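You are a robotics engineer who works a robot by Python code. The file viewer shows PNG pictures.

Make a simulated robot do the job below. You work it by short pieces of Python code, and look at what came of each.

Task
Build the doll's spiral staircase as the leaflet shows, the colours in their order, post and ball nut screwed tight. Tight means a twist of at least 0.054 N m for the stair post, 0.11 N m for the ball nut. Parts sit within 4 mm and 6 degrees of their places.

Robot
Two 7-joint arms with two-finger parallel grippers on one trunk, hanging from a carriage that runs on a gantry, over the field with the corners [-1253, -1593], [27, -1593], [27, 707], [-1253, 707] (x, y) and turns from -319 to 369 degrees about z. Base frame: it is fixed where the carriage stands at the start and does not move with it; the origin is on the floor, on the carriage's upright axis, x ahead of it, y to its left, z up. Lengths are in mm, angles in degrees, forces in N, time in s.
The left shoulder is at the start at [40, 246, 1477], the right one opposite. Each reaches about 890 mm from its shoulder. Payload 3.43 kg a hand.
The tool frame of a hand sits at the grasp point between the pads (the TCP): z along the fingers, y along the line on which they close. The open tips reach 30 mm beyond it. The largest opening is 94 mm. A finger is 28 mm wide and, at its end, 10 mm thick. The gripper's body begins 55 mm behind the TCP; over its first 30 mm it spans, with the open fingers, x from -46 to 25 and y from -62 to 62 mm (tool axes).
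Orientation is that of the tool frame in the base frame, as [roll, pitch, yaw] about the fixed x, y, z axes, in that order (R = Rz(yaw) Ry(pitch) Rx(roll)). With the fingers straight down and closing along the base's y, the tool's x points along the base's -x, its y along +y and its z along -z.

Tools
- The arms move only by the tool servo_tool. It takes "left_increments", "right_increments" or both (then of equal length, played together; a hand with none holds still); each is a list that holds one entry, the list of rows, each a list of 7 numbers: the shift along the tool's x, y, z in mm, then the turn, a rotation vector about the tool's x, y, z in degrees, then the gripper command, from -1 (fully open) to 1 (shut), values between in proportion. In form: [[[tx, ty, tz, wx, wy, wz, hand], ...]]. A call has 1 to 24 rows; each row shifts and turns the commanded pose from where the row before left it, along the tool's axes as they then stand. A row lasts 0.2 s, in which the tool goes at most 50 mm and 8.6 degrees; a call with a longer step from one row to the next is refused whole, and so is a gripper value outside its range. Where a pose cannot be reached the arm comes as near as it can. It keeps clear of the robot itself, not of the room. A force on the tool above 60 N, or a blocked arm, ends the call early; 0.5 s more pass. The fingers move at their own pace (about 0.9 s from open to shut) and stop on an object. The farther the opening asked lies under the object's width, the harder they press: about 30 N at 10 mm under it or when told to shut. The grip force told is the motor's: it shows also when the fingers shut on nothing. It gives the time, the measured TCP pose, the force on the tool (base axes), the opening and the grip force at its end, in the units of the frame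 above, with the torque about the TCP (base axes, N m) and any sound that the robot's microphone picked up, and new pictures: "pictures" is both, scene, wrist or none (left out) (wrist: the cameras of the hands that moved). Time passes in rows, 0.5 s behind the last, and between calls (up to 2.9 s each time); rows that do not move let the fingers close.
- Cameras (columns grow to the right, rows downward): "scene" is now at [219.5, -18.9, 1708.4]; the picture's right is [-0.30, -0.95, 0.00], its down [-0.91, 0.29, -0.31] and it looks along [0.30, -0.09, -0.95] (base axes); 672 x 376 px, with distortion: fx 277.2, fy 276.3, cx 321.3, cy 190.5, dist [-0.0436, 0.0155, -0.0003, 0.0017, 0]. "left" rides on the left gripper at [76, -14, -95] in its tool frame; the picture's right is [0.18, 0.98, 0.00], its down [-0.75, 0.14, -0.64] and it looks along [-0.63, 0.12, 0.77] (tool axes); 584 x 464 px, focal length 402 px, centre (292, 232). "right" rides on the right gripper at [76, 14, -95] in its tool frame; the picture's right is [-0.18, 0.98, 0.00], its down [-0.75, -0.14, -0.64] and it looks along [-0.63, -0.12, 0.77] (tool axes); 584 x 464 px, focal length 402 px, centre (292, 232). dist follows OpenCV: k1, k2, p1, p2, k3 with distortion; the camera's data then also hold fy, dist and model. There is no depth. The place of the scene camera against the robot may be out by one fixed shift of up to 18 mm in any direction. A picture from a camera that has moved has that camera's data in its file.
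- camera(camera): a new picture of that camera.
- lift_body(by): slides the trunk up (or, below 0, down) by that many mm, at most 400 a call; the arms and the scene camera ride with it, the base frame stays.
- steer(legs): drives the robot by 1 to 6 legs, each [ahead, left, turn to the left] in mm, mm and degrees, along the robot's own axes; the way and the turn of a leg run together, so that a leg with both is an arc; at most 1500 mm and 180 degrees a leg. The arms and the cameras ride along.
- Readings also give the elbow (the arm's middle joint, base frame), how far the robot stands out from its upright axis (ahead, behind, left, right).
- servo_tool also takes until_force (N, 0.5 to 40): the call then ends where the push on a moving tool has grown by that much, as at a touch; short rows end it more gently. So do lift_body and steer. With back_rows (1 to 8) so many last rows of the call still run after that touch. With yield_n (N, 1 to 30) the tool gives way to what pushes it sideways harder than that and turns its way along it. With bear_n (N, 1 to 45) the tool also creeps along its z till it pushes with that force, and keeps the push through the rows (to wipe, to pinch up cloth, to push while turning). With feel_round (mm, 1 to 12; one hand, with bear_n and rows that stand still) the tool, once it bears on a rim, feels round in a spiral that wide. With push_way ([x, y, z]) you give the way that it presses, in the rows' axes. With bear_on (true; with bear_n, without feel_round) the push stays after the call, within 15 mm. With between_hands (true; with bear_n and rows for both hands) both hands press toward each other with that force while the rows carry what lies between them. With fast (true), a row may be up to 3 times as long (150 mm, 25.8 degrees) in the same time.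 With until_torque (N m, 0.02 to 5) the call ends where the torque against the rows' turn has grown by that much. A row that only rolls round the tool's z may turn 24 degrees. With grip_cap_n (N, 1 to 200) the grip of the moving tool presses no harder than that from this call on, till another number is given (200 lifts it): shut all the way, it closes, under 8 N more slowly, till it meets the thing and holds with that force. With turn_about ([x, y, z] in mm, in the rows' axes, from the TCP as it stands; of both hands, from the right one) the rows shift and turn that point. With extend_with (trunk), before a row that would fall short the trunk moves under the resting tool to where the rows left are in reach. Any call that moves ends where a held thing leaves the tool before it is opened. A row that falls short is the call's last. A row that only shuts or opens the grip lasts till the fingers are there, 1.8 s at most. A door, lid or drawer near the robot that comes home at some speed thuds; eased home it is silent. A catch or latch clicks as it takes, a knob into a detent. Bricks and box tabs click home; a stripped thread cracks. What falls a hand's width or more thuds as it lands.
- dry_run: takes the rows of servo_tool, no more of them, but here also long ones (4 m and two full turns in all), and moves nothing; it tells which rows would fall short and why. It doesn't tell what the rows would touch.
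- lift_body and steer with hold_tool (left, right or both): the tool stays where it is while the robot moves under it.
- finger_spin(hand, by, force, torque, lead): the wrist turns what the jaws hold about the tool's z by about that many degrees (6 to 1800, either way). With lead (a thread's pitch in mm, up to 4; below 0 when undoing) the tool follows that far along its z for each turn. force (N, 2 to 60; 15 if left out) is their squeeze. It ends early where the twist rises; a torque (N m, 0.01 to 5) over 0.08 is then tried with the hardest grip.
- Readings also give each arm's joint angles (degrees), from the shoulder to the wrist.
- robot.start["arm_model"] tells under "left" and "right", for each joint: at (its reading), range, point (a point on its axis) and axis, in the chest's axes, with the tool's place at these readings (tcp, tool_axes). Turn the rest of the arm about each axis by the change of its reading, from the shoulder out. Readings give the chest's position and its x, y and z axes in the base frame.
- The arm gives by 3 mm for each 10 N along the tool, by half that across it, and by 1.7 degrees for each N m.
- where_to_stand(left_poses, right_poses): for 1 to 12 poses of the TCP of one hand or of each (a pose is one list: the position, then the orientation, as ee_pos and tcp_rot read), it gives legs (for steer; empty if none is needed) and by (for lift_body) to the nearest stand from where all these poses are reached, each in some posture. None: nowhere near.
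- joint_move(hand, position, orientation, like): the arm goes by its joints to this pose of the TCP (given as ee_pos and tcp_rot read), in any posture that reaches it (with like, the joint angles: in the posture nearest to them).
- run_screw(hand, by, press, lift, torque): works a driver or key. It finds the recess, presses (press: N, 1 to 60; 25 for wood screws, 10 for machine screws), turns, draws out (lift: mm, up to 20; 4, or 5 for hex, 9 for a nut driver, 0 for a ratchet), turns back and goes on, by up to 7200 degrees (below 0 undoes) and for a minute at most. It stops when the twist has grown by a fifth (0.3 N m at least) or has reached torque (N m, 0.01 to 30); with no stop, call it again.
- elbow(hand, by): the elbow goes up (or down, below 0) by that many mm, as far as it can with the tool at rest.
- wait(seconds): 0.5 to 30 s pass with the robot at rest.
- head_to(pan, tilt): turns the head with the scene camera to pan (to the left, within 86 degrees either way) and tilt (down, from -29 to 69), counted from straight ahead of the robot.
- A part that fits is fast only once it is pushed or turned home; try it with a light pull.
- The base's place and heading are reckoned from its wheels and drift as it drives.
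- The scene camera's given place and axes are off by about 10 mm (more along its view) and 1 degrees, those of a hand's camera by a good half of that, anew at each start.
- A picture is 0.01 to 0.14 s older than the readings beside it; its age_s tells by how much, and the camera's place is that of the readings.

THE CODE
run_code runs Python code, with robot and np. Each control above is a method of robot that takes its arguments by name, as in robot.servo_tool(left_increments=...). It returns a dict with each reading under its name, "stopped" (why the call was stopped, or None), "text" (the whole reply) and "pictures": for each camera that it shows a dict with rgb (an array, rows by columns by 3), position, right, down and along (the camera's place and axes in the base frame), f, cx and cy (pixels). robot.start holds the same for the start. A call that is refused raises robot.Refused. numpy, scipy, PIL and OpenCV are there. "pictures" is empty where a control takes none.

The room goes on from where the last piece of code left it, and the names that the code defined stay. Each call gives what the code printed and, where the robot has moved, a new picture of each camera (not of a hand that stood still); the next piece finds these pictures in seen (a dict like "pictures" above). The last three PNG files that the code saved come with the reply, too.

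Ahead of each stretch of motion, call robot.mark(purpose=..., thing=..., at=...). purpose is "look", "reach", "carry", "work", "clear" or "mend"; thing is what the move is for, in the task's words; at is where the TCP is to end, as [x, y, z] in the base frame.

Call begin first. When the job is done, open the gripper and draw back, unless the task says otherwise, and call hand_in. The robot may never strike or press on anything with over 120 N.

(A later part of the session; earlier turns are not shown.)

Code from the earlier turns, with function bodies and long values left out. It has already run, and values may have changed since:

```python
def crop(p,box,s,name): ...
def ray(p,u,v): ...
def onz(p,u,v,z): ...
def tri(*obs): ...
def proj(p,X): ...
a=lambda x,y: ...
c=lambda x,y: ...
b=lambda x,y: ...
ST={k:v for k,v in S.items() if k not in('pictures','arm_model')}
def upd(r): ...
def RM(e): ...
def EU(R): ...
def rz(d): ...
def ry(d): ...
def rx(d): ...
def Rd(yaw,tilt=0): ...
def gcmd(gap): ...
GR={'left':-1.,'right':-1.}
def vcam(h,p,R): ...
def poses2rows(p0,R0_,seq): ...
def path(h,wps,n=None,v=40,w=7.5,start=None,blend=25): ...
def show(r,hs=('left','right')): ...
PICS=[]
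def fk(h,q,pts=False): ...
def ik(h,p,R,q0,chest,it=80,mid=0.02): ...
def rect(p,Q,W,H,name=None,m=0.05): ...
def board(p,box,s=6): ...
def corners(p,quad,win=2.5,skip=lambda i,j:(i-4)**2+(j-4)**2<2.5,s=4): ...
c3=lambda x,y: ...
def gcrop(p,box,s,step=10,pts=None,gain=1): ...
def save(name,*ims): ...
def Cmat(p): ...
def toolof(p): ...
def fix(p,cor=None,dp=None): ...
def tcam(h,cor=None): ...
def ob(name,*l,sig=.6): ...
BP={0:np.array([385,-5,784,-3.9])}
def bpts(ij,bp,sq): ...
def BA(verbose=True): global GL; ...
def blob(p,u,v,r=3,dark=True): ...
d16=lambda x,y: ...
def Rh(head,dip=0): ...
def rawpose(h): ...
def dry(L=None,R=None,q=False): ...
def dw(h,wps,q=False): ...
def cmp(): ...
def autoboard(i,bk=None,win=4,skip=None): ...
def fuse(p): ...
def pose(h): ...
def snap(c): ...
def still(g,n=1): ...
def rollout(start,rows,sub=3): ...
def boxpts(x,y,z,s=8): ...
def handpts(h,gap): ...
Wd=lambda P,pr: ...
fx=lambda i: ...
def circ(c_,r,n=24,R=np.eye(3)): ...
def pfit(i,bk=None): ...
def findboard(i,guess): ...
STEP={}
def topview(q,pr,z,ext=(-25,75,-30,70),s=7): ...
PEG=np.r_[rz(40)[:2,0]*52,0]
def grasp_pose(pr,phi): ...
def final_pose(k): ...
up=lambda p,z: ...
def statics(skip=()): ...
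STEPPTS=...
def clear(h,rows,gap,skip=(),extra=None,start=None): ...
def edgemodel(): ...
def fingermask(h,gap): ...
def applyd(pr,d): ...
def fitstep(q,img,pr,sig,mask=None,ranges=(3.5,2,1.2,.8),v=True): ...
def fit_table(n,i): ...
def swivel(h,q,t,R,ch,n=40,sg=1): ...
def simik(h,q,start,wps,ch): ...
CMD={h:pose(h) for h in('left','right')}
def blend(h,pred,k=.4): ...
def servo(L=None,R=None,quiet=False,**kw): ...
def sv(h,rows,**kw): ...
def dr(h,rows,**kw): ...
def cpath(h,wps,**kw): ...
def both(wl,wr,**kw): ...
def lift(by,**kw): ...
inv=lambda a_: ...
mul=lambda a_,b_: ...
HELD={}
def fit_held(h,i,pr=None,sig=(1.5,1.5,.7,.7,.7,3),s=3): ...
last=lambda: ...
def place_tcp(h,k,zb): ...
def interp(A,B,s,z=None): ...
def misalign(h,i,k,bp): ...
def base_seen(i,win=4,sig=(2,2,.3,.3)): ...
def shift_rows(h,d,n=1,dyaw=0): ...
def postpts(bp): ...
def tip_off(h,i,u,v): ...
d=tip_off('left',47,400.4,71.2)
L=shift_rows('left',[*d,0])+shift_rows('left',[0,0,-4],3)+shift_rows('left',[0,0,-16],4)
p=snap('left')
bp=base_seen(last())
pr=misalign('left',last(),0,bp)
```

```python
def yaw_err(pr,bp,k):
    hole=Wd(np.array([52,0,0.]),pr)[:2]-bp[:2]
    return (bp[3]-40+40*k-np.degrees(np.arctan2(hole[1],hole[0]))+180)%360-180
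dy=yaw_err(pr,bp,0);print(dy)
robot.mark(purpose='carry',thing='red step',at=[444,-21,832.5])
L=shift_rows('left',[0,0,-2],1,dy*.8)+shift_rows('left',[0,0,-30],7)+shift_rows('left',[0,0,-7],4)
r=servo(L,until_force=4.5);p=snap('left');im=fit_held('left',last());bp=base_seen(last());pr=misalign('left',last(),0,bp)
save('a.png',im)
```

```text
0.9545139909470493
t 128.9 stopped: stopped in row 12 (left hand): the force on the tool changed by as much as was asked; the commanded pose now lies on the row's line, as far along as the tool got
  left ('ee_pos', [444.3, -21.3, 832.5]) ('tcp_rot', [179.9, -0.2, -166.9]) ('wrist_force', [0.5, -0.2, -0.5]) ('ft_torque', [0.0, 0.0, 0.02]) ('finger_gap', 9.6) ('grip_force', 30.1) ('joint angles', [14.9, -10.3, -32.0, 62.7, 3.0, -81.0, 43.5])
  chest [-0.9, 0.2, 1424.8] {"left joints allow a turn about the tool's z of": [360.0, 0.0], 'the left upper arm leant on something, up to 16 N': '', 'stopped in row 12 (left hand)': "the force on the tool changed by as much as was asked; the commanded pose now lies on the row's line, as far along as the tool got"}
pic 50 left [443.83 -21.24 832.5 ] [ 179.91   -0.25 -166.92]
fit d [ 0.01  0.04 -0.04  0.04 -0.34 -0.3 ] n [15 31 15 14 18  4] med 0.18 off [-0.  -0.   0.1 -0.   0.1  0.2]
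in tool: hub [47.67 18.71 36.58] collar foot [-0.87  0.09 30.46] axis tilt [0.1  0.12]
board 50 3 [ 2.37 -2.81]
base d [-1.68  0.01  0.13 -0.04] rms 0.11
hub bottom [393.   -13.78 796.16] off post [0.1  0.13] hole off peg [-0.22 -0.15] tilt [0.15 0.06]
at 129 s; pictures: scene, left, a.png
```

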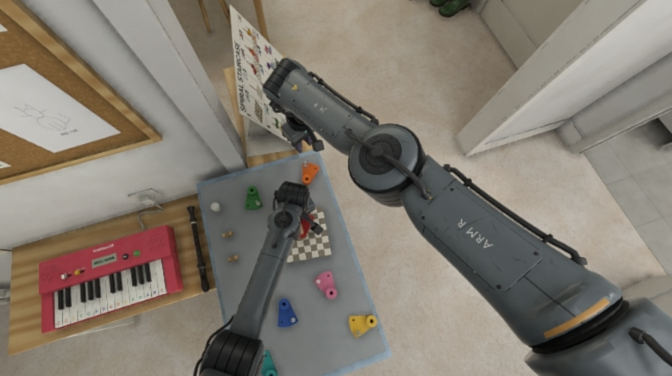

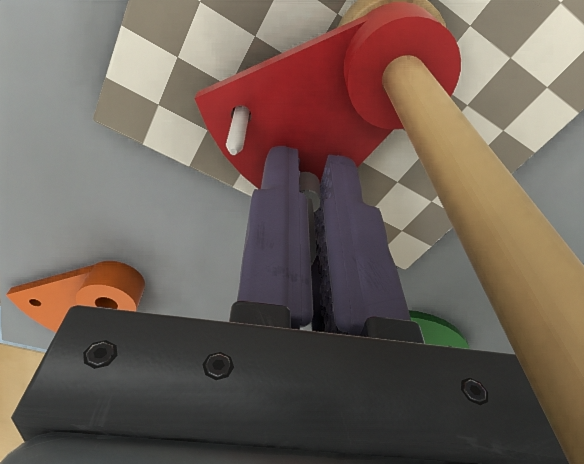

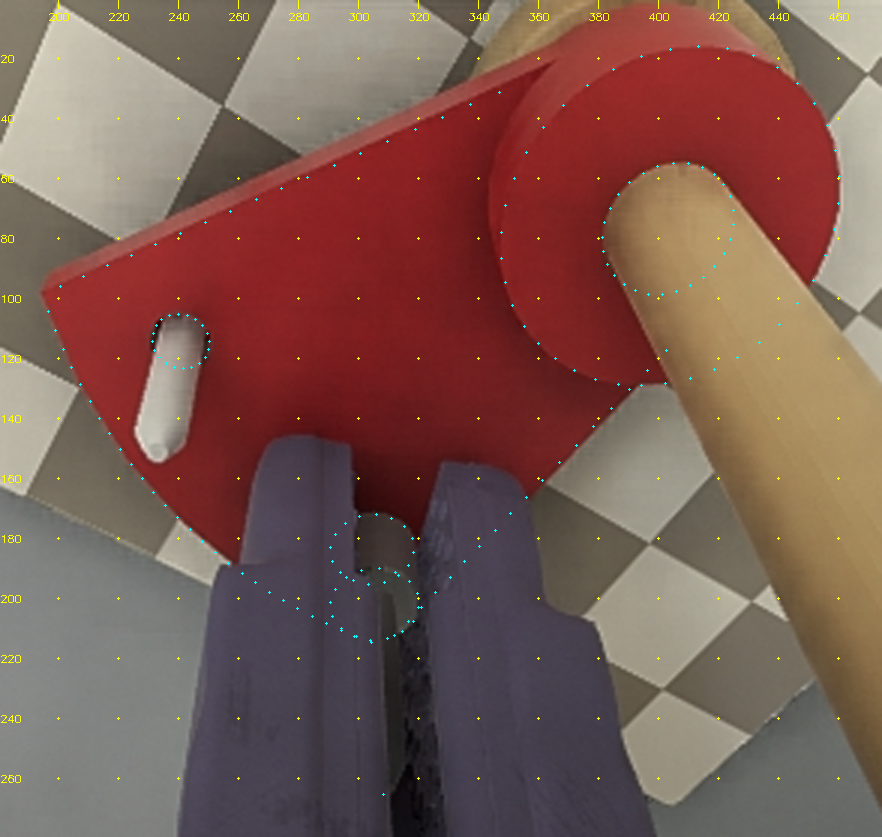

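```python
print(ST['left_elbow'],ST['right_elbow'])
BP[2]=np.array([393.6,-13.9,784.3,-7.45]);STEP['red']=final_pose(0)
ch=np.array(ST['chest position']);q=np.array(ST['left_joint angles']);t,Rl=CMD['left']
wl=[(t+Rl@[-14,0,-28],Rl,gcmd(22),16),(t+Rl@[-35,0,-70],Rd(8)),([505,60,905],Rd(-10)),([520,235,875],Rd(-110))]
L=still(gcmd(22))+cpath('left',wl,w=8);print(len(L),clear('left',L,22));dry(L)
res=simik('left',q,CMD['left'],wl,ch);print(res)
gg,yg=grasp_pose(STEP['green'],25);fg,yfg=grasp_pose(final_pose(3),25);print(gg,yg,fg,yfg)
for k,(q_,e,el) in enumerate(swivel('left',res[-1][0],np.array(wl[-1][0],float),wl[-1][1],ch,60)):
    if k%5==4: print(q_.round(),round(e,1),el.round(),*simik('left',q_,(np.array(wl[-1][0],float),wl[-1][1]),[(up(gg,870),Rd(yg)),(up(fg,1060),Rd(yfg)),(up(fg,950),Rd(yfg))],ch))
```

```text
[153.1, 170.3, 1112.0] [351.3, -160.6, 1318.4]
20 [0, 2, 5, 8, 16, 37, 50, 54, 52, 50, 49, 50, 52, 58, 66, 60, 54, 48, 45, 44]
every row is in reach
[(array([ 16., -10., -31.,  66.,   3., -85.,  43.]), 0.0), (array([ 18., -10., -29.,  70.,  -0., -91.,  39.]), 0.0), (array([ 18.,  -7., -18.,  72., -13., -92.,  22.]), 0.0), (array([ 25.,   9.,  -4.,  61., -64., -79., -46.]), 0.0)]
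[534.71  96.62 805.3 ] 213.10598567978633 [373.66  34.12 887.3 ] 137.55
[ 33.  18. -25.  56. -75. -61. -24.] 0.0 [ 240.  336. 1165.] (array([ 42.,   5., -42.,  44., -67., -57., -53.]), 0.0) (array([ 79.,  17., -96., 107., -84., -12., -42.]), 3.0) (array([  70.,   15., -104.,   95.,  -73.,  -21.,  -53.]), 0.0)
[ 43.  25. -52.  57. -74. -40.  -8.] 0.0 [ 270.  367. 1206.] (array([ 51.,   7., -65.,  42., -69., -37., -38.]), 0.0) (array([ 79.,  17., -96., 107., -84., -12., -42.]), 3.0) (array([  70.,   15., -104.,   95.,  -73.,  -21.,  -53.]), 0.0)
[ 56.  28. -81.  60. -67. -21.   5.] 0.0 [ 300.  380. 1253.] (array([ 61.,   8., -92.,  45., -65., -16., -23.]), 0.0) (array([ 79.,  17., -96., 107., -84., -12., -42.]), 2.9) (array([  70.,   15., -104.,   95.,  -73.,  -21.,  -53.]), 0.0)
[  69.   27. -110.   64.  -56.   -5.   19.] 0.0 [ 330.  374. 1303.] (array([  71.,    5., -118.,   50.,  -55.,    3.,   -6.]), 0.0) (array([  98.,   12., -117.,  110.,  -63.,   -1.,  -36.]), 0.0) (array([  86.,    8., -125.,   98.,  -55.,   -9.,  -43.]), 0.0)
[  81.   21. -136.   68.  -40.    8.   35.] 0.0 [ 356.  345. 1351.] (array([  80.,   -1., -143.,   57.,  -38.,   16.,   14.]), 0.0) (array([ 117.,   -3., -140.,  113.,  -34.,    8.,  -25.]), 0.0) (array([ 101.,   -8., -147.,  101.,  -31.,    1.,  -29.]), 2.5)
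[  85.   16. -147.   70.  -32.   12.   43.] 0.5 [ 365.  326. 1369.] (array([  81.,   -2., -147.,   57.,  -35.,   18.,   17.]), 1.5) (array([ 119.,   -5., -142.,  113.,  -30.,    9.,  -23.]), 0.0) (array([ 101.,   -8., -147.,  101.,  -31.,    1.,  -29.]), 3.1)
[  85.   16. -147.   70.  -32.   12.   43.] 0.5 [ 365.  326. 1369.] (array([  81.,   -2., -147.,   57.,  -35.,   18.,   17.]), 1.5) (array([ 119.,   -5., -142.,  113.,  -30.,    9.,  -23.]), 0.0) (array([ 101.,   -8., -147.,  101.,  -31.,    1.,  -29.]), 3.1)
[  85.   16. -147.   70.  -32.   12.   43.] 0.5 [ 365.  326. 1369.] (array([  81.,   -2., -147.,   57.,  -35.,   18.,   17.]), 1.5) (array([ 119.,   -5., -142.,  113.,  -30.,    9.,  -23.]), 0.0) (array([ 101.,   -8., -147.,  101.,  -31.,    1.,  -29.]), 3.1)
[  85.   16. -147.   70.  -32.   12.   43.] 0.5 [ 365.  326. 1369.] (array([  81.,   -2., -147.,   57.,  -35.,   18.,   17.]), 1.5) (array([ 119.,   -5., -142.,  113.,  -30.,    9.,  -23.]), 0.0) (array([ 101.,   -8., -147.,  101.,  -31.,    1.,  -29.]), 3.1)
[  85.   16. -147.   70.  -32.   12.   43.] 0.5 [ 365.  326. 1369.] (array([  81.,   -2., -147.,   57.,  -35.,   18.,   17.]), 1.5) (array([ 119.,   -5., -142.,  113.,  -30.,    9.,  -23.]), 0.0) (array([ 101.,   -8., -147.,  101.,  -31.,    1.,  -29.]), 3.1)
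[  85.   16. -147.   70.  -32.   12.   43.] 0.5 [ 365.  326. 1369.] (array([  81.,   -2., -147.,   57.,  -35.,   18.,   17.]), 1.5) (array([ 119.,   -5., -142.,  113.,  -30.,    9.,  -23.]), 0.0) (array([ 101.,   -8., -147.,  101.,  -31.,    1.,  -29.]), 3.1)
[  85.   16. -147.   70.  -32.   12.   43.] 0.5 [ 365.  326. 1369.] (array([  81.,   -2., -147.,   57.,  -35.,   18.,   17.]), 1.5) (array([ 119.,   -5., -142.,  113.,  -30.,    9.,  -23.]), 0.0) (array([ 101.,   -8., -147.,  101.,  -31.,    1.,  -29.]), 3.1)
at 129 s; pictures: scene
```

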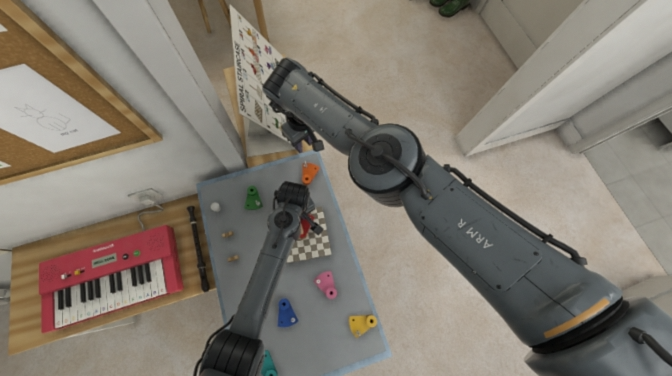

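```python
robot.mark(purpose='clear',thing='red step',at=[520,235,875])
HELD.pop('left')
servo(L);snap('left')
print(ST['left_elbow'])
robot.mark(purpose='reach',thing='green step',at=[520,235,875])
r=upd(robot.elbow(hand='left',by=float(1305-ST['left_elbow'][2])));show(r);print(ST['left_elbow'])
CMD['left']=pose('left');snap('left');base_seen(last())
```

```text
t 133.6 stopped: None
  left ('ee_pos', [519.3, 233.9, 875.8]) ('tcp_rot', [179.7, -0.1, 69.8]) ('wrist_force', [0.0, 0.4, -0.3]) ('ft_torque', [-0.01, -0.01, 0.03]) ('finger_gap', 21.3) ('grip_force', 0.2) ('joint angles', [23.8, 8.2, -3.1, 62.5, -64.4, -80.3, -46.5])
  chest [-0.9, 0.2, 1424.9] {"left joints allow a turn about the tool's z of": [210.0, -320.0]}
pic 51 left [518.95 234.02 876.33] [179.71  -0.13  69.83]
[202.6, 295.1, 1129.9]
t 136.5 stopped: None
  left ('ee_pos', [519.9, 233.8, 875.4]) ('tcp_rot', [179.7, -0.2, 70.0]) ('wrist_force', [0.3, 0.5, -1.0]) ('ft_torque', [-0.01, -0.04, 0.0]) ('finger_gap', 21.3) ('grip_force', 0.2) ('joint angles', [68.9, 27.6, -108.3, 65.0, -56.6, -5.9, 18.8])
  right ('ee_pos', [620.5, -94.0, 959.5]) ('tcp_rot', [180.0, 0.0, -156.5]) ('wrist_force', [0.1, 0.5, 1.1]) ('ft_torque', [0.01, 0.02, -0.02]) ('finger_gap', 26.2) ('grip_force', 0.1) ('joint angles', [73.9, -10.3, -118.2, 14.8, -67.0, 19.2, 99.5])
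  chest [-0.9, 0.2, 1424.6] {}
[328.3, 377.1, 1300.5]
pic 52 left [519.74 234.45 876.26] [179.69  -0.15  70.01]
board 52 0 None
at 137 s; pictures: scene, left
```

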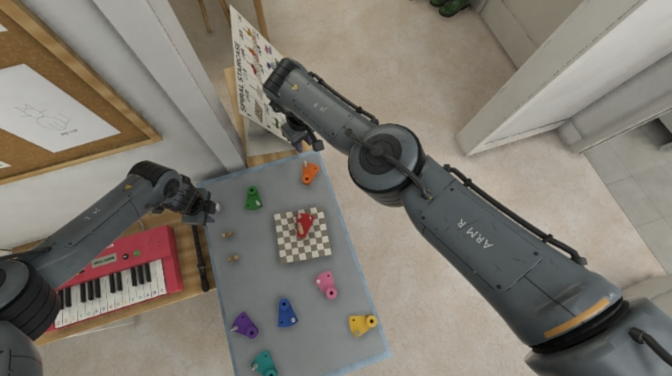

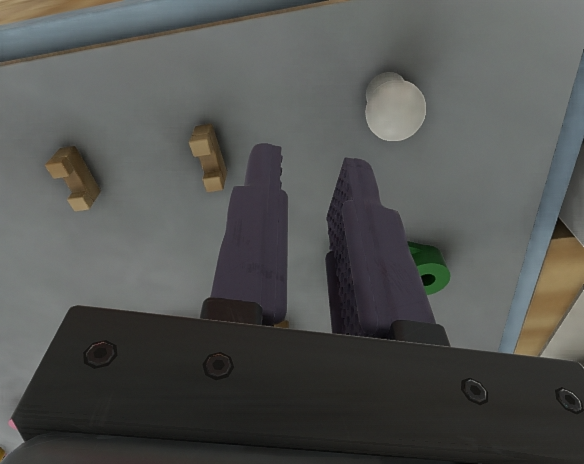

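```python
ZG=37.2
g2,y2=grasp_pose(STEP['orange'],35);print(g2,y2,CMD['right'][0],pose('right')[0])
robot.mark(purpose='reach',thing='orange step',at=g2.tolist())
lift(g2[2]-pose('right')[0][2],hold_tool='left');CMD['left']=pose('left')
def grip_step(h,n):
    p=snap(h);im1=fit_table(n,last())
    rel=mul(inv(p['tcp']),STEP[n]);cf=Wd(PEG+[0,0,6],rel);print('collar foot in tool',cf,'hub',rel[0])
    e=cf-[0,0,31.0]
    if np.abs(e).max()>5: save('a.png',im1);print('too far off');return False
    e[np.abs(e)<[1.5,.6,.7]]=0
    rows=([[*map(float,e),0,0,0,GR[h]]] if np.any(e) else [])+still(1,2)
    r=sv(h,rows);snap(h);rel=(rel[0]-e,rel[1])
    save('a.png',im1,fit_held(h,last(),rel));return 8<r[h+'_finger_gap']<11.5
grip_step('right','orange')
```

```text
[620.85 -95.03 805.5 ] 22.979807892406868 [620.05 -94.02 961.19] [619.27 -93.31 960.17]
t 139.5 stopped: None
  left ('ee_pos', [519.5, 233.7, 875.7]) ('tcp_rot', [179.7, -0.2, 70.0]) ('wrist_force', [0.5, 0.2, -0.5]) ('ft_torque', [-0.02, 0.02, 0.0]) ('finger_gap', 21.3) ('grip_force', 0.0) ('joint angles', [83.4, 37.0, -102.8, 86.0, -72.8, -4.4, 29.0])
  right ('ee_pos', [618.7, -94.5, 806.4]) ('tcp_rot', [180.0, 0.0, -156.5]) ('wrist_force', [0.6, -0.4, 0.1]) ('ft_torque', [0.01, 0.03, -0.02]) ('finger_gap', 26.2) ('grip_force', 0.1) ('joint angles', [73.9, -10.2, -118.8, 15.1, -66.7, 19.6, 99.9])
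  chest [1.3, -0.3, 1269.2] {}
pic 53 right [619.84 -94.   805.21] [ 179.95   -0.01 -156.5 ]
fit d [-0.54 -0.75 -0.    0.    0.   -0.14] n [28 26 20 11 16  3] med 0.41 off [ 0.1  -0.05 -0.   -0.3   0.1   0.2 ]
collar foot in tool [ 0.34 -1.04 30.91] hub [42.59 29.27 36.94]
t 140.6 stopped: None
  right ('ee_pos', [619.0, -94.5, 806.6]) ('tcp_rot', [179.9, 0.0, -156.6]) ('wrist_force', [0.1, 1.1, 0.9]) ('ft_torque', [0.01, 0.02, 0.0]) ('finger_gap', 9.7) ('grip_force', 30.2) ('joint angles', [74.4, -9.5, -119.2, 16.8, -66.3, 19.7, 101.0])
  chest [1.3, -0.3, 1269.4] {'left_mean force': [-0.02, -0.15, -0.31], 'right_mean force': [0.29, 0.12, 0.25], "right joints allow a turn about the tool's z of": [70.0, -300.0]}
pic 54 right [620.3  -94.25 805.82] [ 179.91   -0.01 -156.56]
fit d [ 0.29  0.24 -0.7  -0.05 -0.3   0.62] n [28 28 20 14 16  6] med 0.24 off [ 0.1 -0.  -0.  -0.   0.2  0.2]
in tool: hub [42.6  29.57 37.82] collar foot [ 0.03 -0.25 31.6 ] axis tilt [0.04 0.35]
at 141 s; pictures: scene, right
```

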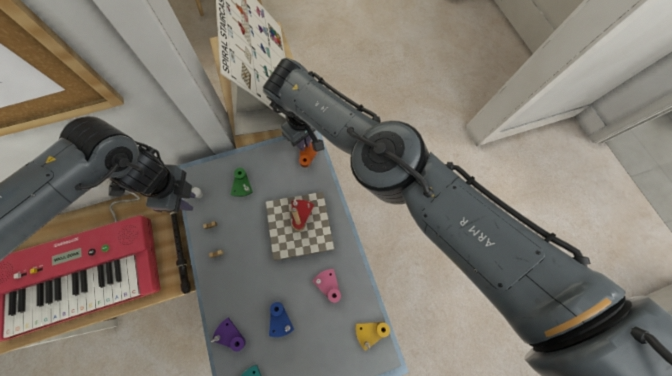

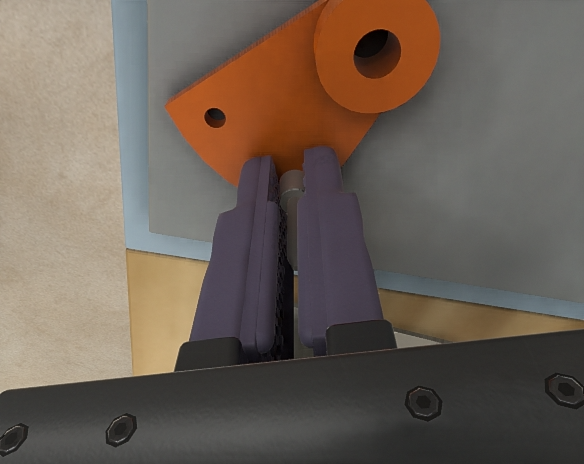

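```python
def pinpos(bp,k): return bp[:3]+rz(bp[3]-40+40*k)[:,0]*52+[0,0,44+18*k]
def check(h,k,name='a.png',s=6):
    p=snap(h);fit_held(h,last());bp=base_seen(last());pr=misalign(h,last(),k,bp)
    uv=proj(tcam(h),Wd(np.array([[0,0,18],[52,0,6.]]),HELD[h]));lo=np.clip(uv.min(0)-[35,55],0,None);hi=uv.max(0)+[45,45]
    save(name,gcrop(p,(*lo,*hi),s,10,pts=proj(fix(p),np.vstack([circ(bp[:3]+[0,0,168],2.1,12),pinpos(bp,k)]))))
    return bp,pr
def carry(h,n,k,mids=None,go=True,rise=45):
    tp=place_tcp(h,k,957);c0=CMD[h];zt=tp[0][2]+10
    wps=[(c0[0]+[0,0,rise],c0[1],1,25)]+(mids if mids is not None else [interp(c0,tp,.45,zt)])+[interp(c0,tp,.92,zt-2),tp+(1,20)]
    rows=cpath(h,wps,w=8,v=36);cl=clear(h,rows,10,(n,),Wd(STEPPTS,HELD[h]));ch_=clear(h,rows,10,(n,));print(len(rows),cl,ch_)
    if not(dr(h,rows) and min(cl)>=6 and min(ch_)>=8 and go): return None
    robot.mark(purpose='carry',thing=n+' step',at=place_tcp(h,k,796.3+18*k)[0].tolist())
    r=sv(h,rows)
    if r['stopped']: return None
    bp,pr=check(h,k,'b.png',4);d=bp[:2]-pr[0][:2]
    if np.linalg.norm(d)>4 or np.abs(pr[1][:2,2]).max()>.025: print('look first');return None
    r=sv(h,shift_rows(h,[*d,-3],1,.7*((bp[3]-40+40*k-np.degrees(np.arctan2(pr[1][1,0],pr[1][0,0]))+180)%360-180))+shift_rows(h,[0,0,-(pr[0][2]-3-940)],3),until_force=3)
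    return check(h,k)
BP[2][:2]=[394,-13.9]
out=carry('right','orange',1)
```

```text
12 [87, 87, 88, 90, 88, 89, 90, 71, 42, 16, 10, 11] [121, 128, 135, 134, 129, 125, 125, 113, 82, 54, 36, 31]
every row is in reach
t 143.6 stopped: None
  right ('ee_pos', [438.0, 15.9, 993.8]) ('tcp_rot', [179.8, -0.1, -112.6]) ('wrist_force', [0.1, 0.1, 0.3]) ('ft_torque', [0.02, 0.0, 0.01]) ('finger_gap', 9.6) ('grip_force', 29.9) ('joint angles', [106.5, 5.4, -111.7, 97.0, -68.1, 14.1, 113.7])
  chest [-0.5, -0.0, 1269.3] {"right joints allow a turn about the tool's z of": [60.0, -310.0]}
pic 55 right [437.79  15.2  993.55] [ 179.83   -0.04 -112.6 ]
fit d [-0.13  0.11 -0.08 -0.03  0.24  0.21] n [28 29 20 14 18  6] med 0.28 off [ 0.1 -0.  -0.1 -0.   0.1  0.2]
in tool: hub [42.66 29.61 37.71] collar foot [-0.03 -0.08 31.69] axis tilt [-0.05  0.12]
board 55 1 [ 1.96 -0.47]
hub bottom [393.96 -12.79 955.95] off post [-0.04  1.11] hole off peg [-0.04  1.13] tilt [0.07 0.06]
t 144.9 stopped: None
  right ('ee_pos', [438.2, 13.3, 979.6]) ('tcp_rot', [179.8, -0.2, -112.6]) ('wrist_force', [0.0, -0.7, -0.6]) ('ft_torque', [0.0, -0.01, 0.02]) ('finger_gap', 9.6) ('grip_force', 29.6) ('joint angles', [105.0, 5.3, -112.5, 96.6, -67.4, 12.7, 113.4])
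  chest [-0.5, -0.0, 1269.3] {"right joints allow a turn about the tool's z of": [60.0, -300.0]}
pic 56 right [437.81  13.41 979.54] [ 179.83   -0.08 -112.59]
fit d [ 0.03  0.04 -0.14 -0.1  -0.06 -0.08] n [28 28 20 14 18  6] med 0.22 off [ 0.1 -0.  -0.1 -0.   0.1  0.3]
in tool: hub [42.59 29.63 37.84] collar foot [-0.06 -0.11 31.83] axis tilt [-0.13  0.21]
board 56 1 [ 1.47 -1.41]
hub bottom [393.97 -14.54 941.85] off post [-0.03 -0.64] hole off peg [-0.03 -0.69] tilt [0.04 0.22]
at 145 s; pictures: scene, right, b.png, a.png
```

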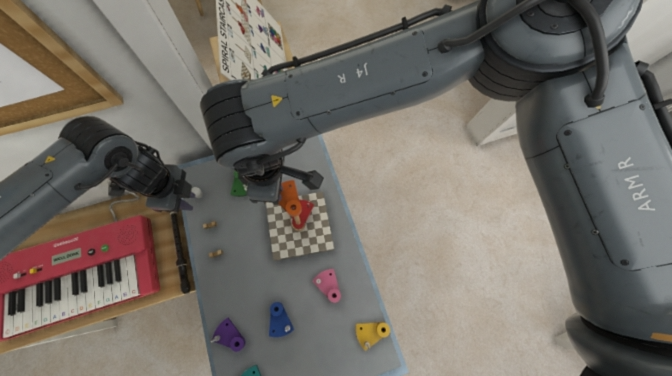

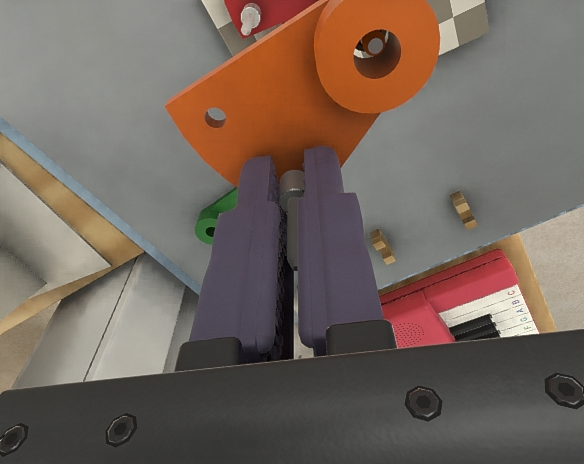

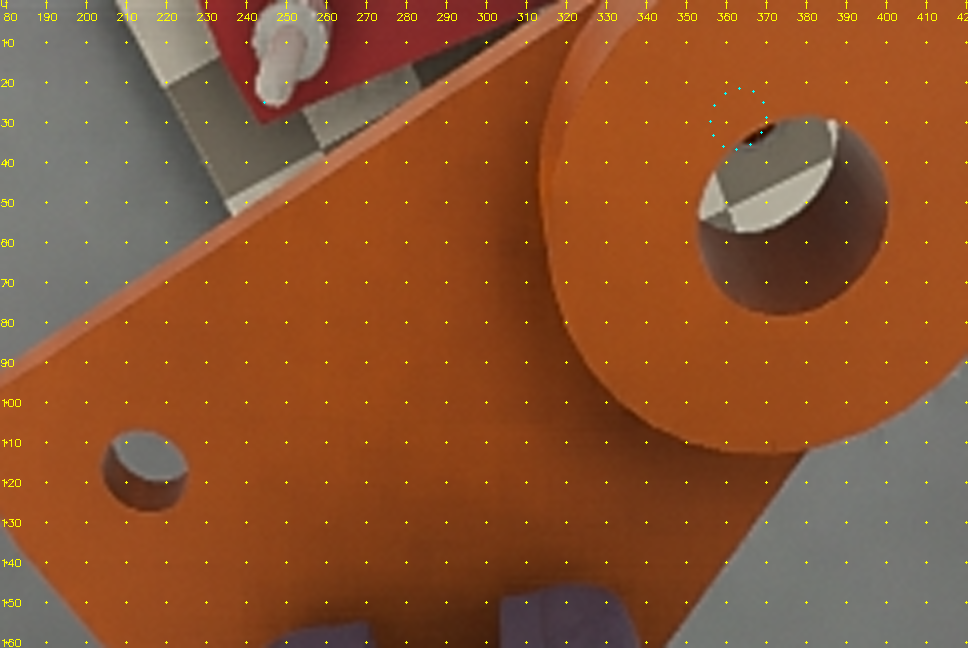

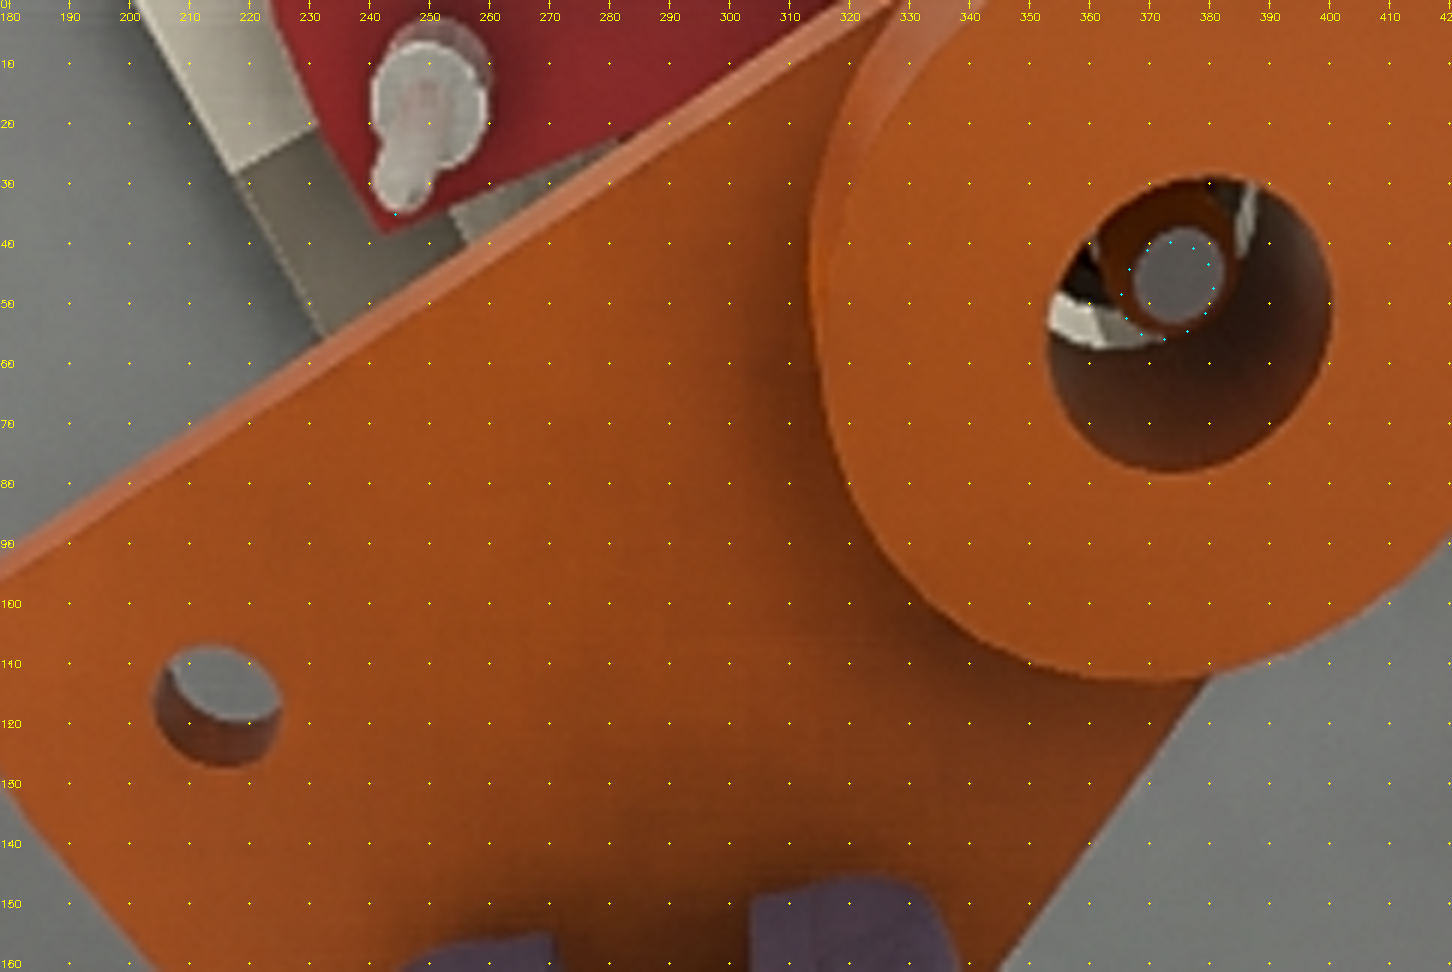

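```python
def slide(h,k,uv,pin=None,zend=None,F=4.5):
    i=last();d=tip_off(h,i,*uv);pr=mul(PICS[i]['tcp'],HELD[h]);X=onz(fix(i),*uv,952.3)
    bk=max(BP);BP[bk][:2]=.5*(BP[bk][:2]+X[:2]);an=BP[bk][3]-40+40*k
    if pin is not None:
        Q=onz(fix(i),*pin,828.3+18*k)-X;an=np.degrees(np.arctan2(Q[1],Q[0]));print('pin r,angle',np.hypot(*Q[:2]),an,'nominal',BP[bk][3]-40+40*k)
    PINA[k]=an
    dy=(an-np.degrees(np.arctan2(pr[1][1,0],pr[1][0,0]))+180)%360-180;print('dyaw',dy)
    zend=zend or 828.3+18*k+2;z=pr[0][2]
    rows=shift_rows(h,[*d,-1],1,dy);z-=1
    dz=min(9,z-zend);rows+=shift_rows(h,[0,0,-dz],max(1,int(np.ceil(dz/2.3))));z-=dz
    if z-zend>.1: rows+=shift_rows(h,[0,0,zend-z],int(np.ceil((z-zend)/8)))
    # later rows: straight down in the frame after the first row
    R1=rollout(CMD[h],rows[:1],1)[-1][1]
    for r_ in rows[1:]: r_[:3]=[float(v) for v in R1.T@(CMD[h][1]@np.array(r_[:3]))]
    if dr(h,rows): sv(h,rows,until_force=F)
    return check(h,k)
PINA={}
out=slide('right',1,(375,45.3),(245,32.5))
```

```text
tip [393.23 -14.27 952.3 ] shift [-0.75  0.23]
pin r,angle 51.77780975928992 -8.027698958463006 nominal -7.450000000000003
dyaw -0.5217740411364105
every row is in reach
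t 149.6 stopped: None
  right ('ee_pos', [436.8, 12.6, 885.0]) ('tcp_rot', [-180.0, 0.0, -113.0]) ('wrist_force', [2.3, 0.4, 0.2]) ('ft_torque', [0.05, -0.04, 0.01]) ('finger_gap', 9.6) ('grip_force', 30.1) ('joint angles', [95.5, 2.5, -118.8, 90.9, -61.3, 5.1, 111.3])
  chest [-0.2, 0.1, 1269.0] {"right joints allow a turn about the tool's z of": [70.0, -300.0]}
pic 57 right [436.82  13.13 885.5 ] [ 179.99    0.02 -113.02]
fit d [-0.02 -0.09  0.29 -0.    0.56 -0.18] n [ 9 20 20 14 18  6] med 0.30 off [ 0.1  -0.05 -0.1  -0.    0.1   0.3 ]
in tool: hub [42.62 29.87 37.15] collar foot [ 0.04 -0.06 31.54] axis tilt [-0.28 -0.33]
board 57 4 [ 0.79 -1.83]
base d [-0.5  -0.53 -0.05  0.04] rms 0.05
hub bottom [392.66 -14.4  848.33] off post [-0.46  0.22] hole off peg [-0.55 -0.42] tilt [0.42 0.11]
at 150 s; pictures: scene, right, a.png
```

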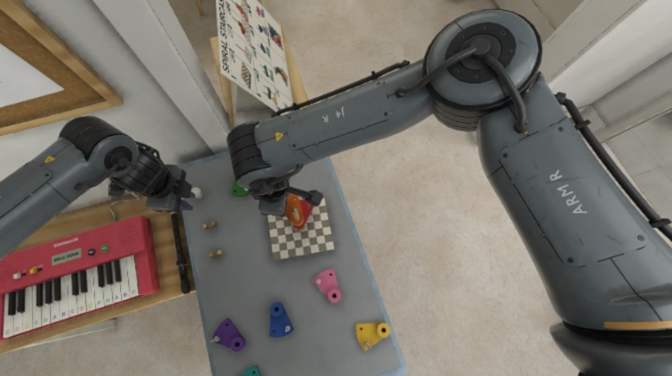

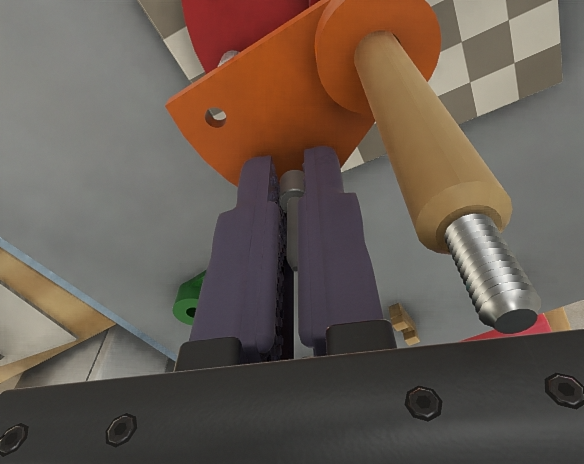

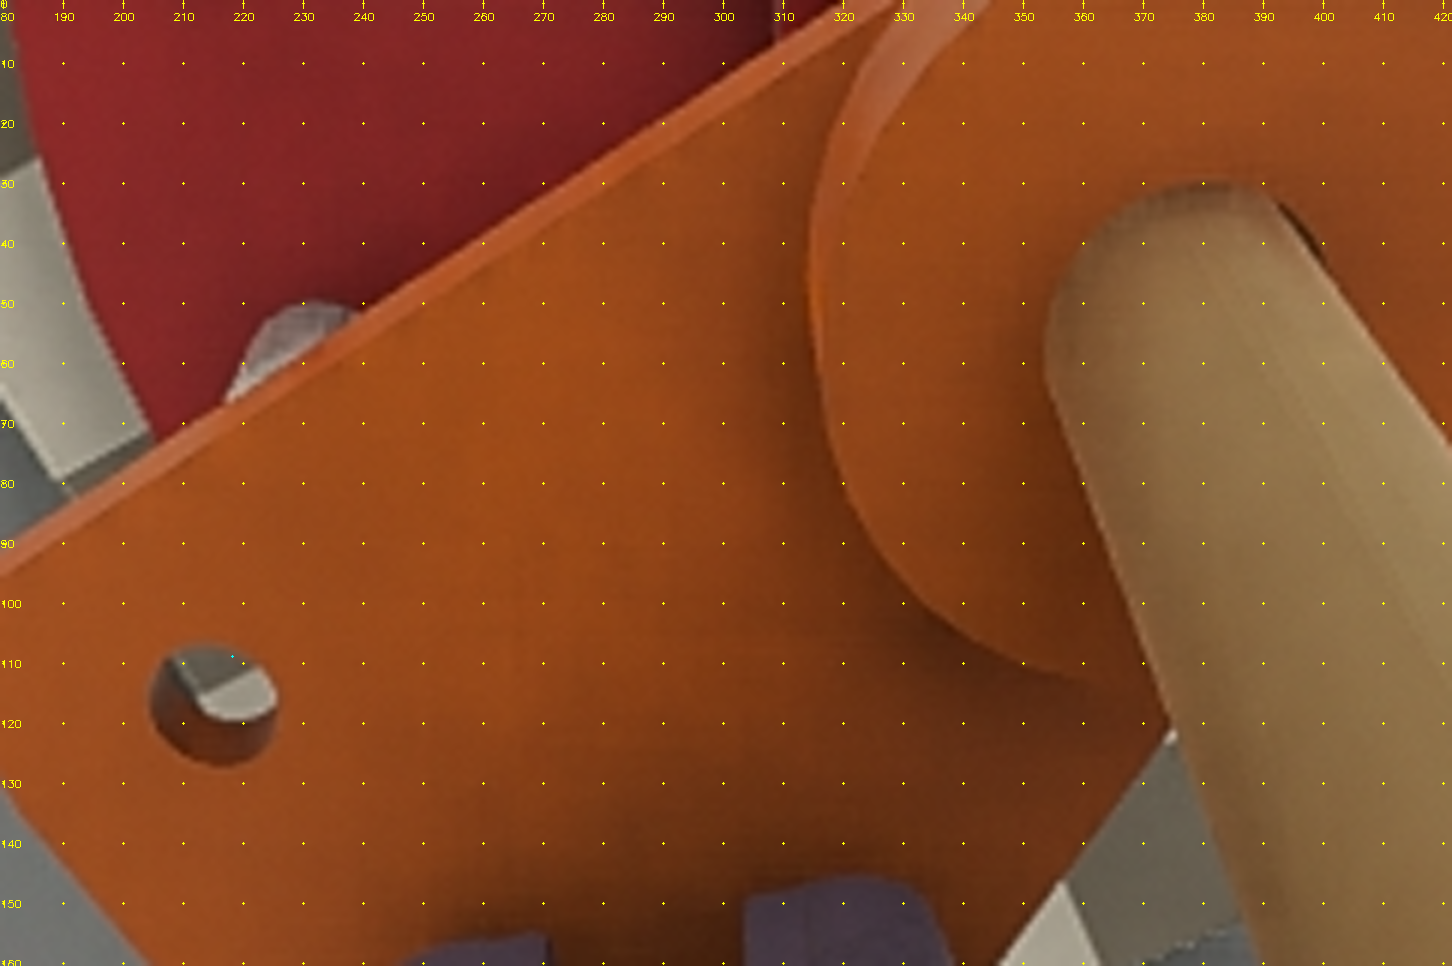

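```python
def home(h,k,out,F=4.5):
    bp,pr=out;zf=796.3+18*k;d=.7*(bp[:2]-pr[0][:2]);nom=bp[3]-40+40*k
    an=PINA[k]+np.clip((nom-PINA[k]+180)%360-180,-.5,.5)
    dy=(an-np.degrees(np.arctan2(pr[1][1,0],pr[1][0,0]))+180)%360-180;print('d',d,'dyaw',dy)
    rows=shift_rows(h,[*np.clip(d,-.7,.7),-1.5],1,dy)+shift_rows(h,[0,0,-7],2)+shift_rows(h,[0,0,-(pr[0][2]-8.5-zf-3)],4)+shift_rows(h,[0,0,-6],4)
    sv(h,rows,until_force=F);o=check(h,k,s=4);print('height left',o[1][0][2]-zf);return o
out=home('right',1,out)
```

```text
d [ 0.32 -0.15] dyaw 0.5910135943175021
t 152.5 stopped: stopped in row 11 (right hand): the force on the tool changed by as much as was asked; the commanded pose now lies on the row's line, as far along as the tool got
  right ('ee_pos', [437.6, 14.1, 851.8]) ('tcp_rot', [179.5, 0.0, -112.5]) ('wrist_force', [0.9, -0.8, 0.9]) ('ft_torque', [0.02, 0.0, 0.02]) ('finger_gap', 9.6) ('grip_force', 30.2) ('joint angles', [92.2, 0.9, -121.8, 87.2, -58.2, 4.2, 109.3])
  chest [-0.5, -0.0, 1269.0] {"right joints allow a turn about the tool's z of": [70.0, -300.0], 'stopped in row 11 (right hand)': "the force on the tool changed by as much as was asked; the commanded pose now lies on the row's line, as far along as the tool got"}
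pic 58 right [437.15  13.9  851.14] [ 179.47   -0.02 -112.53]
fit d [ 0.09  0.04 -0.05 -0.26  0.19  0.03] n [12 19 16 13 15  5] med 0.31 off [ 0.1 -0.  -0.   0.1  0.1  0.2]
in tool: hub [42.64 29.8  36.92] collar foot [ 0.02 -0.12 31.59] axis tilt [-0.58 -0.45]
board 58 6 [ 1.31 -0.38]
base d [-0.42 -0.1   0.38 -0.04] rms 0.09
hub bottom [392.97 -13.94 814.51] off post [-0.22  0.24] hole off peg [-0.25  0.14] tilt [1.14 0.18]
height left 0.21386636040335816
at 152 s; pictures: scene, right, a.png
```

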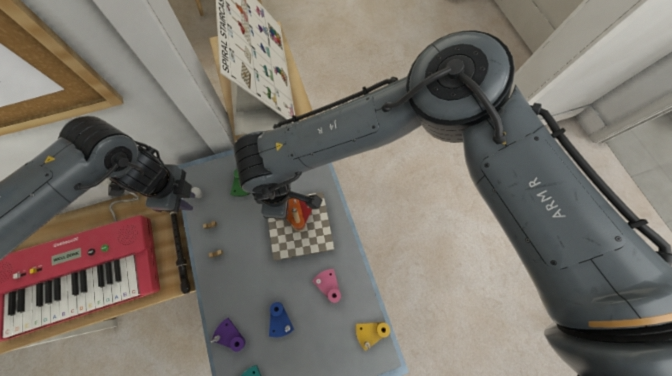

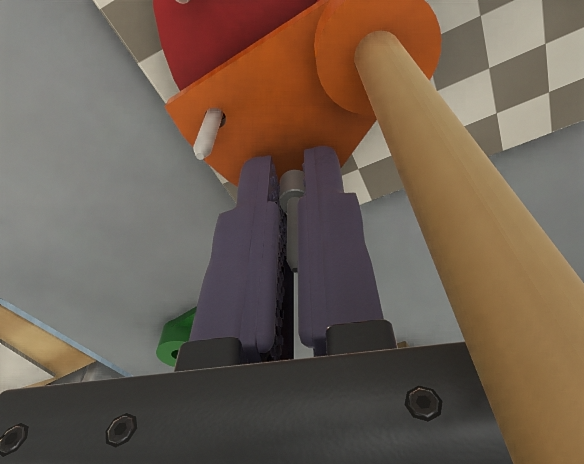

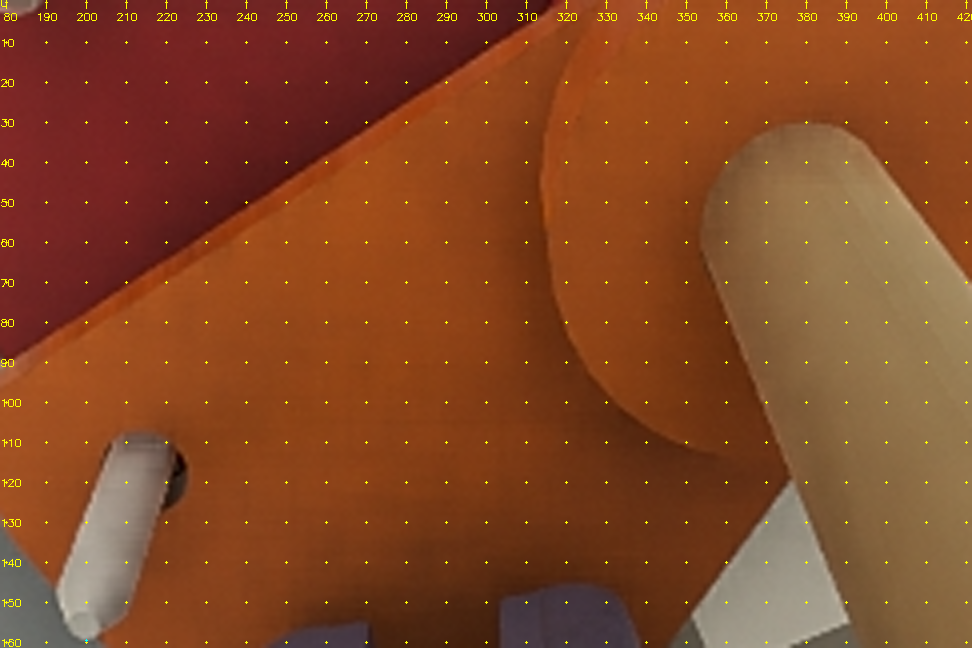

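```python
BP[2][:2]=[393.3,-14.1];STEP['red']=final_pose(0);STEP['orange']=final_pose(1)
t,Rr=CMD['right'];ch=np.array(ST['chest position'])
for phi in(-25,25):
  g3,y3=grasp_pose(STEP['yellow'],phi);f3,yf3=grasp_pose(final_pose(2),phi);print(g3,y3,f3,yf3)
  for dz in(130,160,200):
    W=[(up(t,1000),Rr),([330,-20,1000],Rd(75)),(up(g3,865),Rd(y3)),(g3,Rd(y3)),(up(g3,860),Rd(y3)),([230,-30,1003],Rd((y3+yf3)/2)),(up(f3,1000),Rd(yf3)),(f3,Rd(yf3))]
    W=[(np.array(w[0])-[0,0,dz],w[1]) for w in W]
    print(dz,end=' ');dw('right',W);print(*[x[0] for x in simik('right',ST['right_joint angles'],CMD['right'],W,ch)][2::])
```

```text
[ 66.19 -84.55 805.5 ] 84.82788610217669 [408.89  35.51 869.5 ] 47.55
130 every row is in reach
[  65.   -8. -144.  122.  -58.  -47.  134.] [  58.   -4. -147.  111.  -47.  -48.  118.] [  62.   -4. -142.  121.  -60.  -48.  131.] [  87.    6. -116.  127.  -70.  -18.  143.] [  88.    1. -112.   90.  -68.   -2.  131.] [  75.   -4. -122.   73.  -57.   -6.  122.]
160 every row is in reach
[  62.   -6. -146.  117.  -53.  -48.  126.] [  55.   -1. -147.  106.  -42.  -48.  110.] [  58.   -0. -142.  116.  -55.  -50.  120.] [  81.    7. -117.  123.  -71.  -22.  138.] [  83.    1. -111.   86.  -68.   -6.  128.] [  70.   -5. -121.   67.  -56.   -8.  117.]
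200 every row is in reach
[  57.   -3. -147.  109.  -45.  -48.  116.] [  50.    1. -147.   97.  -36.  -47.  100.] [  53.    3. -142.  108.  -47.  -51.  108.] [  74.    8. -117.  117.  -70.  -28.  132.] [  76.    1. -110.   81.  -68.  -11.  122.] [  63.   -6. -119.   57.  -55.  -10.  110.]
[ 66.19 -84.55 805.5 ] 134.8278861021767 [408.89  35.51 869.5 ] 97.55
130 every row is in reach
[  68.  -13. -147.  123.  -54.  -45.   87.] [  58.   -4. -147.  111.  -47.  -48.   68.] [  62.   -4. -142.  121.  -60.  -48.   81.] [  87.    6. -116.  127.  -70.  -18.   93.] [  88.    1. -112.   90.  -68.   -2.   81.] [  75.   -4. -122.   73.  -57.   -6.   72.]
160 every row is in reach
[  63.   -9. -147.  117.  -50.  -46.   79.] [  55.   -1. -147.  106.  -42.  -48.   60.] [  58.   -0. -142.  116.  -55.  -50.   70.] [  81.    7. -117.  123.  -71.  -22.   88.] [  83.    1. -111.   86.  -68.   -6.   78.] [  70.   -5. -121.   67.  -56.   -8.   67.]
200 every row is in reach
[  58.   -4. -147.  110.  -45.  -47.   67.] [  50.    1. -147.   97.  -36.  -47.   50.] [  53.    3. -142.  108.  -47.  -51.   58.] [  74.    8. -117.  117.  -71.  -28.   82.] [  76.    1. -110.   81.  -68.  -11.   72.] [  63.   -6. -119.   57.  -55.  -10.   60.]
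at 152 s; pictures: scene
```

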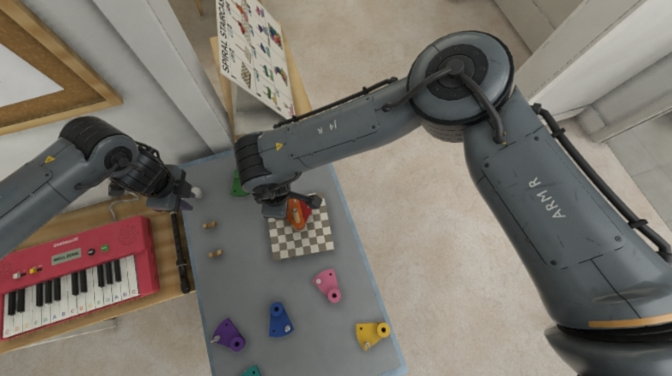

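```python
robot.mark(purpose='clear',thing='orange step',at=(t+[0,0,170]).tolist())
HELD.pop('right');servo(R=still(gcmd(24)),quiet=True)
lift(170)
g3,y3=grasp_pose(STEP['yellow'],35)
R=cpath('right',[([330,-15,1010],Rd(90)),([130,-72,885],Rd(135)),(up(g3,860),Rd(y3))],w=8)
cl=clear('right',R,24);print(cl)
if dry(R=R) and min(cl)>10:
    robot.mark(purpose='reach',thing='yellow step',at=g3.tolist())
    servo(R=R);snap('right');save('a.png',fit_table('yellow',last()))
```

```text
t 156.1 stopped: None
  left ('ee_pos', [520.1, 233.9, 1046.4]) ('tcp_rot', [179.8, -0.1, 69.9]) ('wrist_force', [0.3, 0.7, -1.1]) ('ft_torque', [0.0, -0.01, -0.03]) ('finger_gap', 21.3) ('grip_force', 0.1) ('joint angles', [83.3, 37.0, -102.6, 85.9, -72.9, -4.4, 28.8])
  right ('ee_pos', [435.5, 13.4, 1020.1]) ('tcp_rot', [179.5, 0.0, -112.5]) ('wrist_force', [0.7, -0.1, -0.6]) ('ft_torque', [-0.04, 0.0, 0.02]) ('finger_gap', 23.5) ('grip_force', 0.0) ('joint angles', [92.1, 0.9, -121.8, 87.3, -58.2, 4.0, 109.3])
  chest [1.0, 0.7, 1438.7] {}
[38, 32, 30, 41, 68, 95, 90, 81, 76, 40, 18, 15]
every row is in reach
t 158.9 stopped: None
  right ('ee_pos', [65.2, -84.5, 861.8]) ('tcp_rot', [179.7, 0.0, -35.0]) ('wrist_force', [0.3, -0.2, -0.2]) ('ft_torque', [-0.01, -0.01, 0.0]) ('finger_gap', 23.5) ('grip_force', 0.0) ('joint angles', [45.8, 13.9, -127.3, 113.4, -62.0, -57.6, 44.6])
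  chest [-0.6, 0.2, 1438.0] {"right joints allow a turn about the tool's z of": [350.0, -230.0]}
pic 59 right [ 64.74 -84.56 861.18] [179.71   0.05 -35.05]
fit d [ 0.54  1.34  0.   -0.    0.    0.42] n [17 22 20 24 12 16] med 0.17 off [ 0.1  0.1 -0.1 -0.   0.1  0.2]
at 159 s; pictures: scene, right, left, a.png
```

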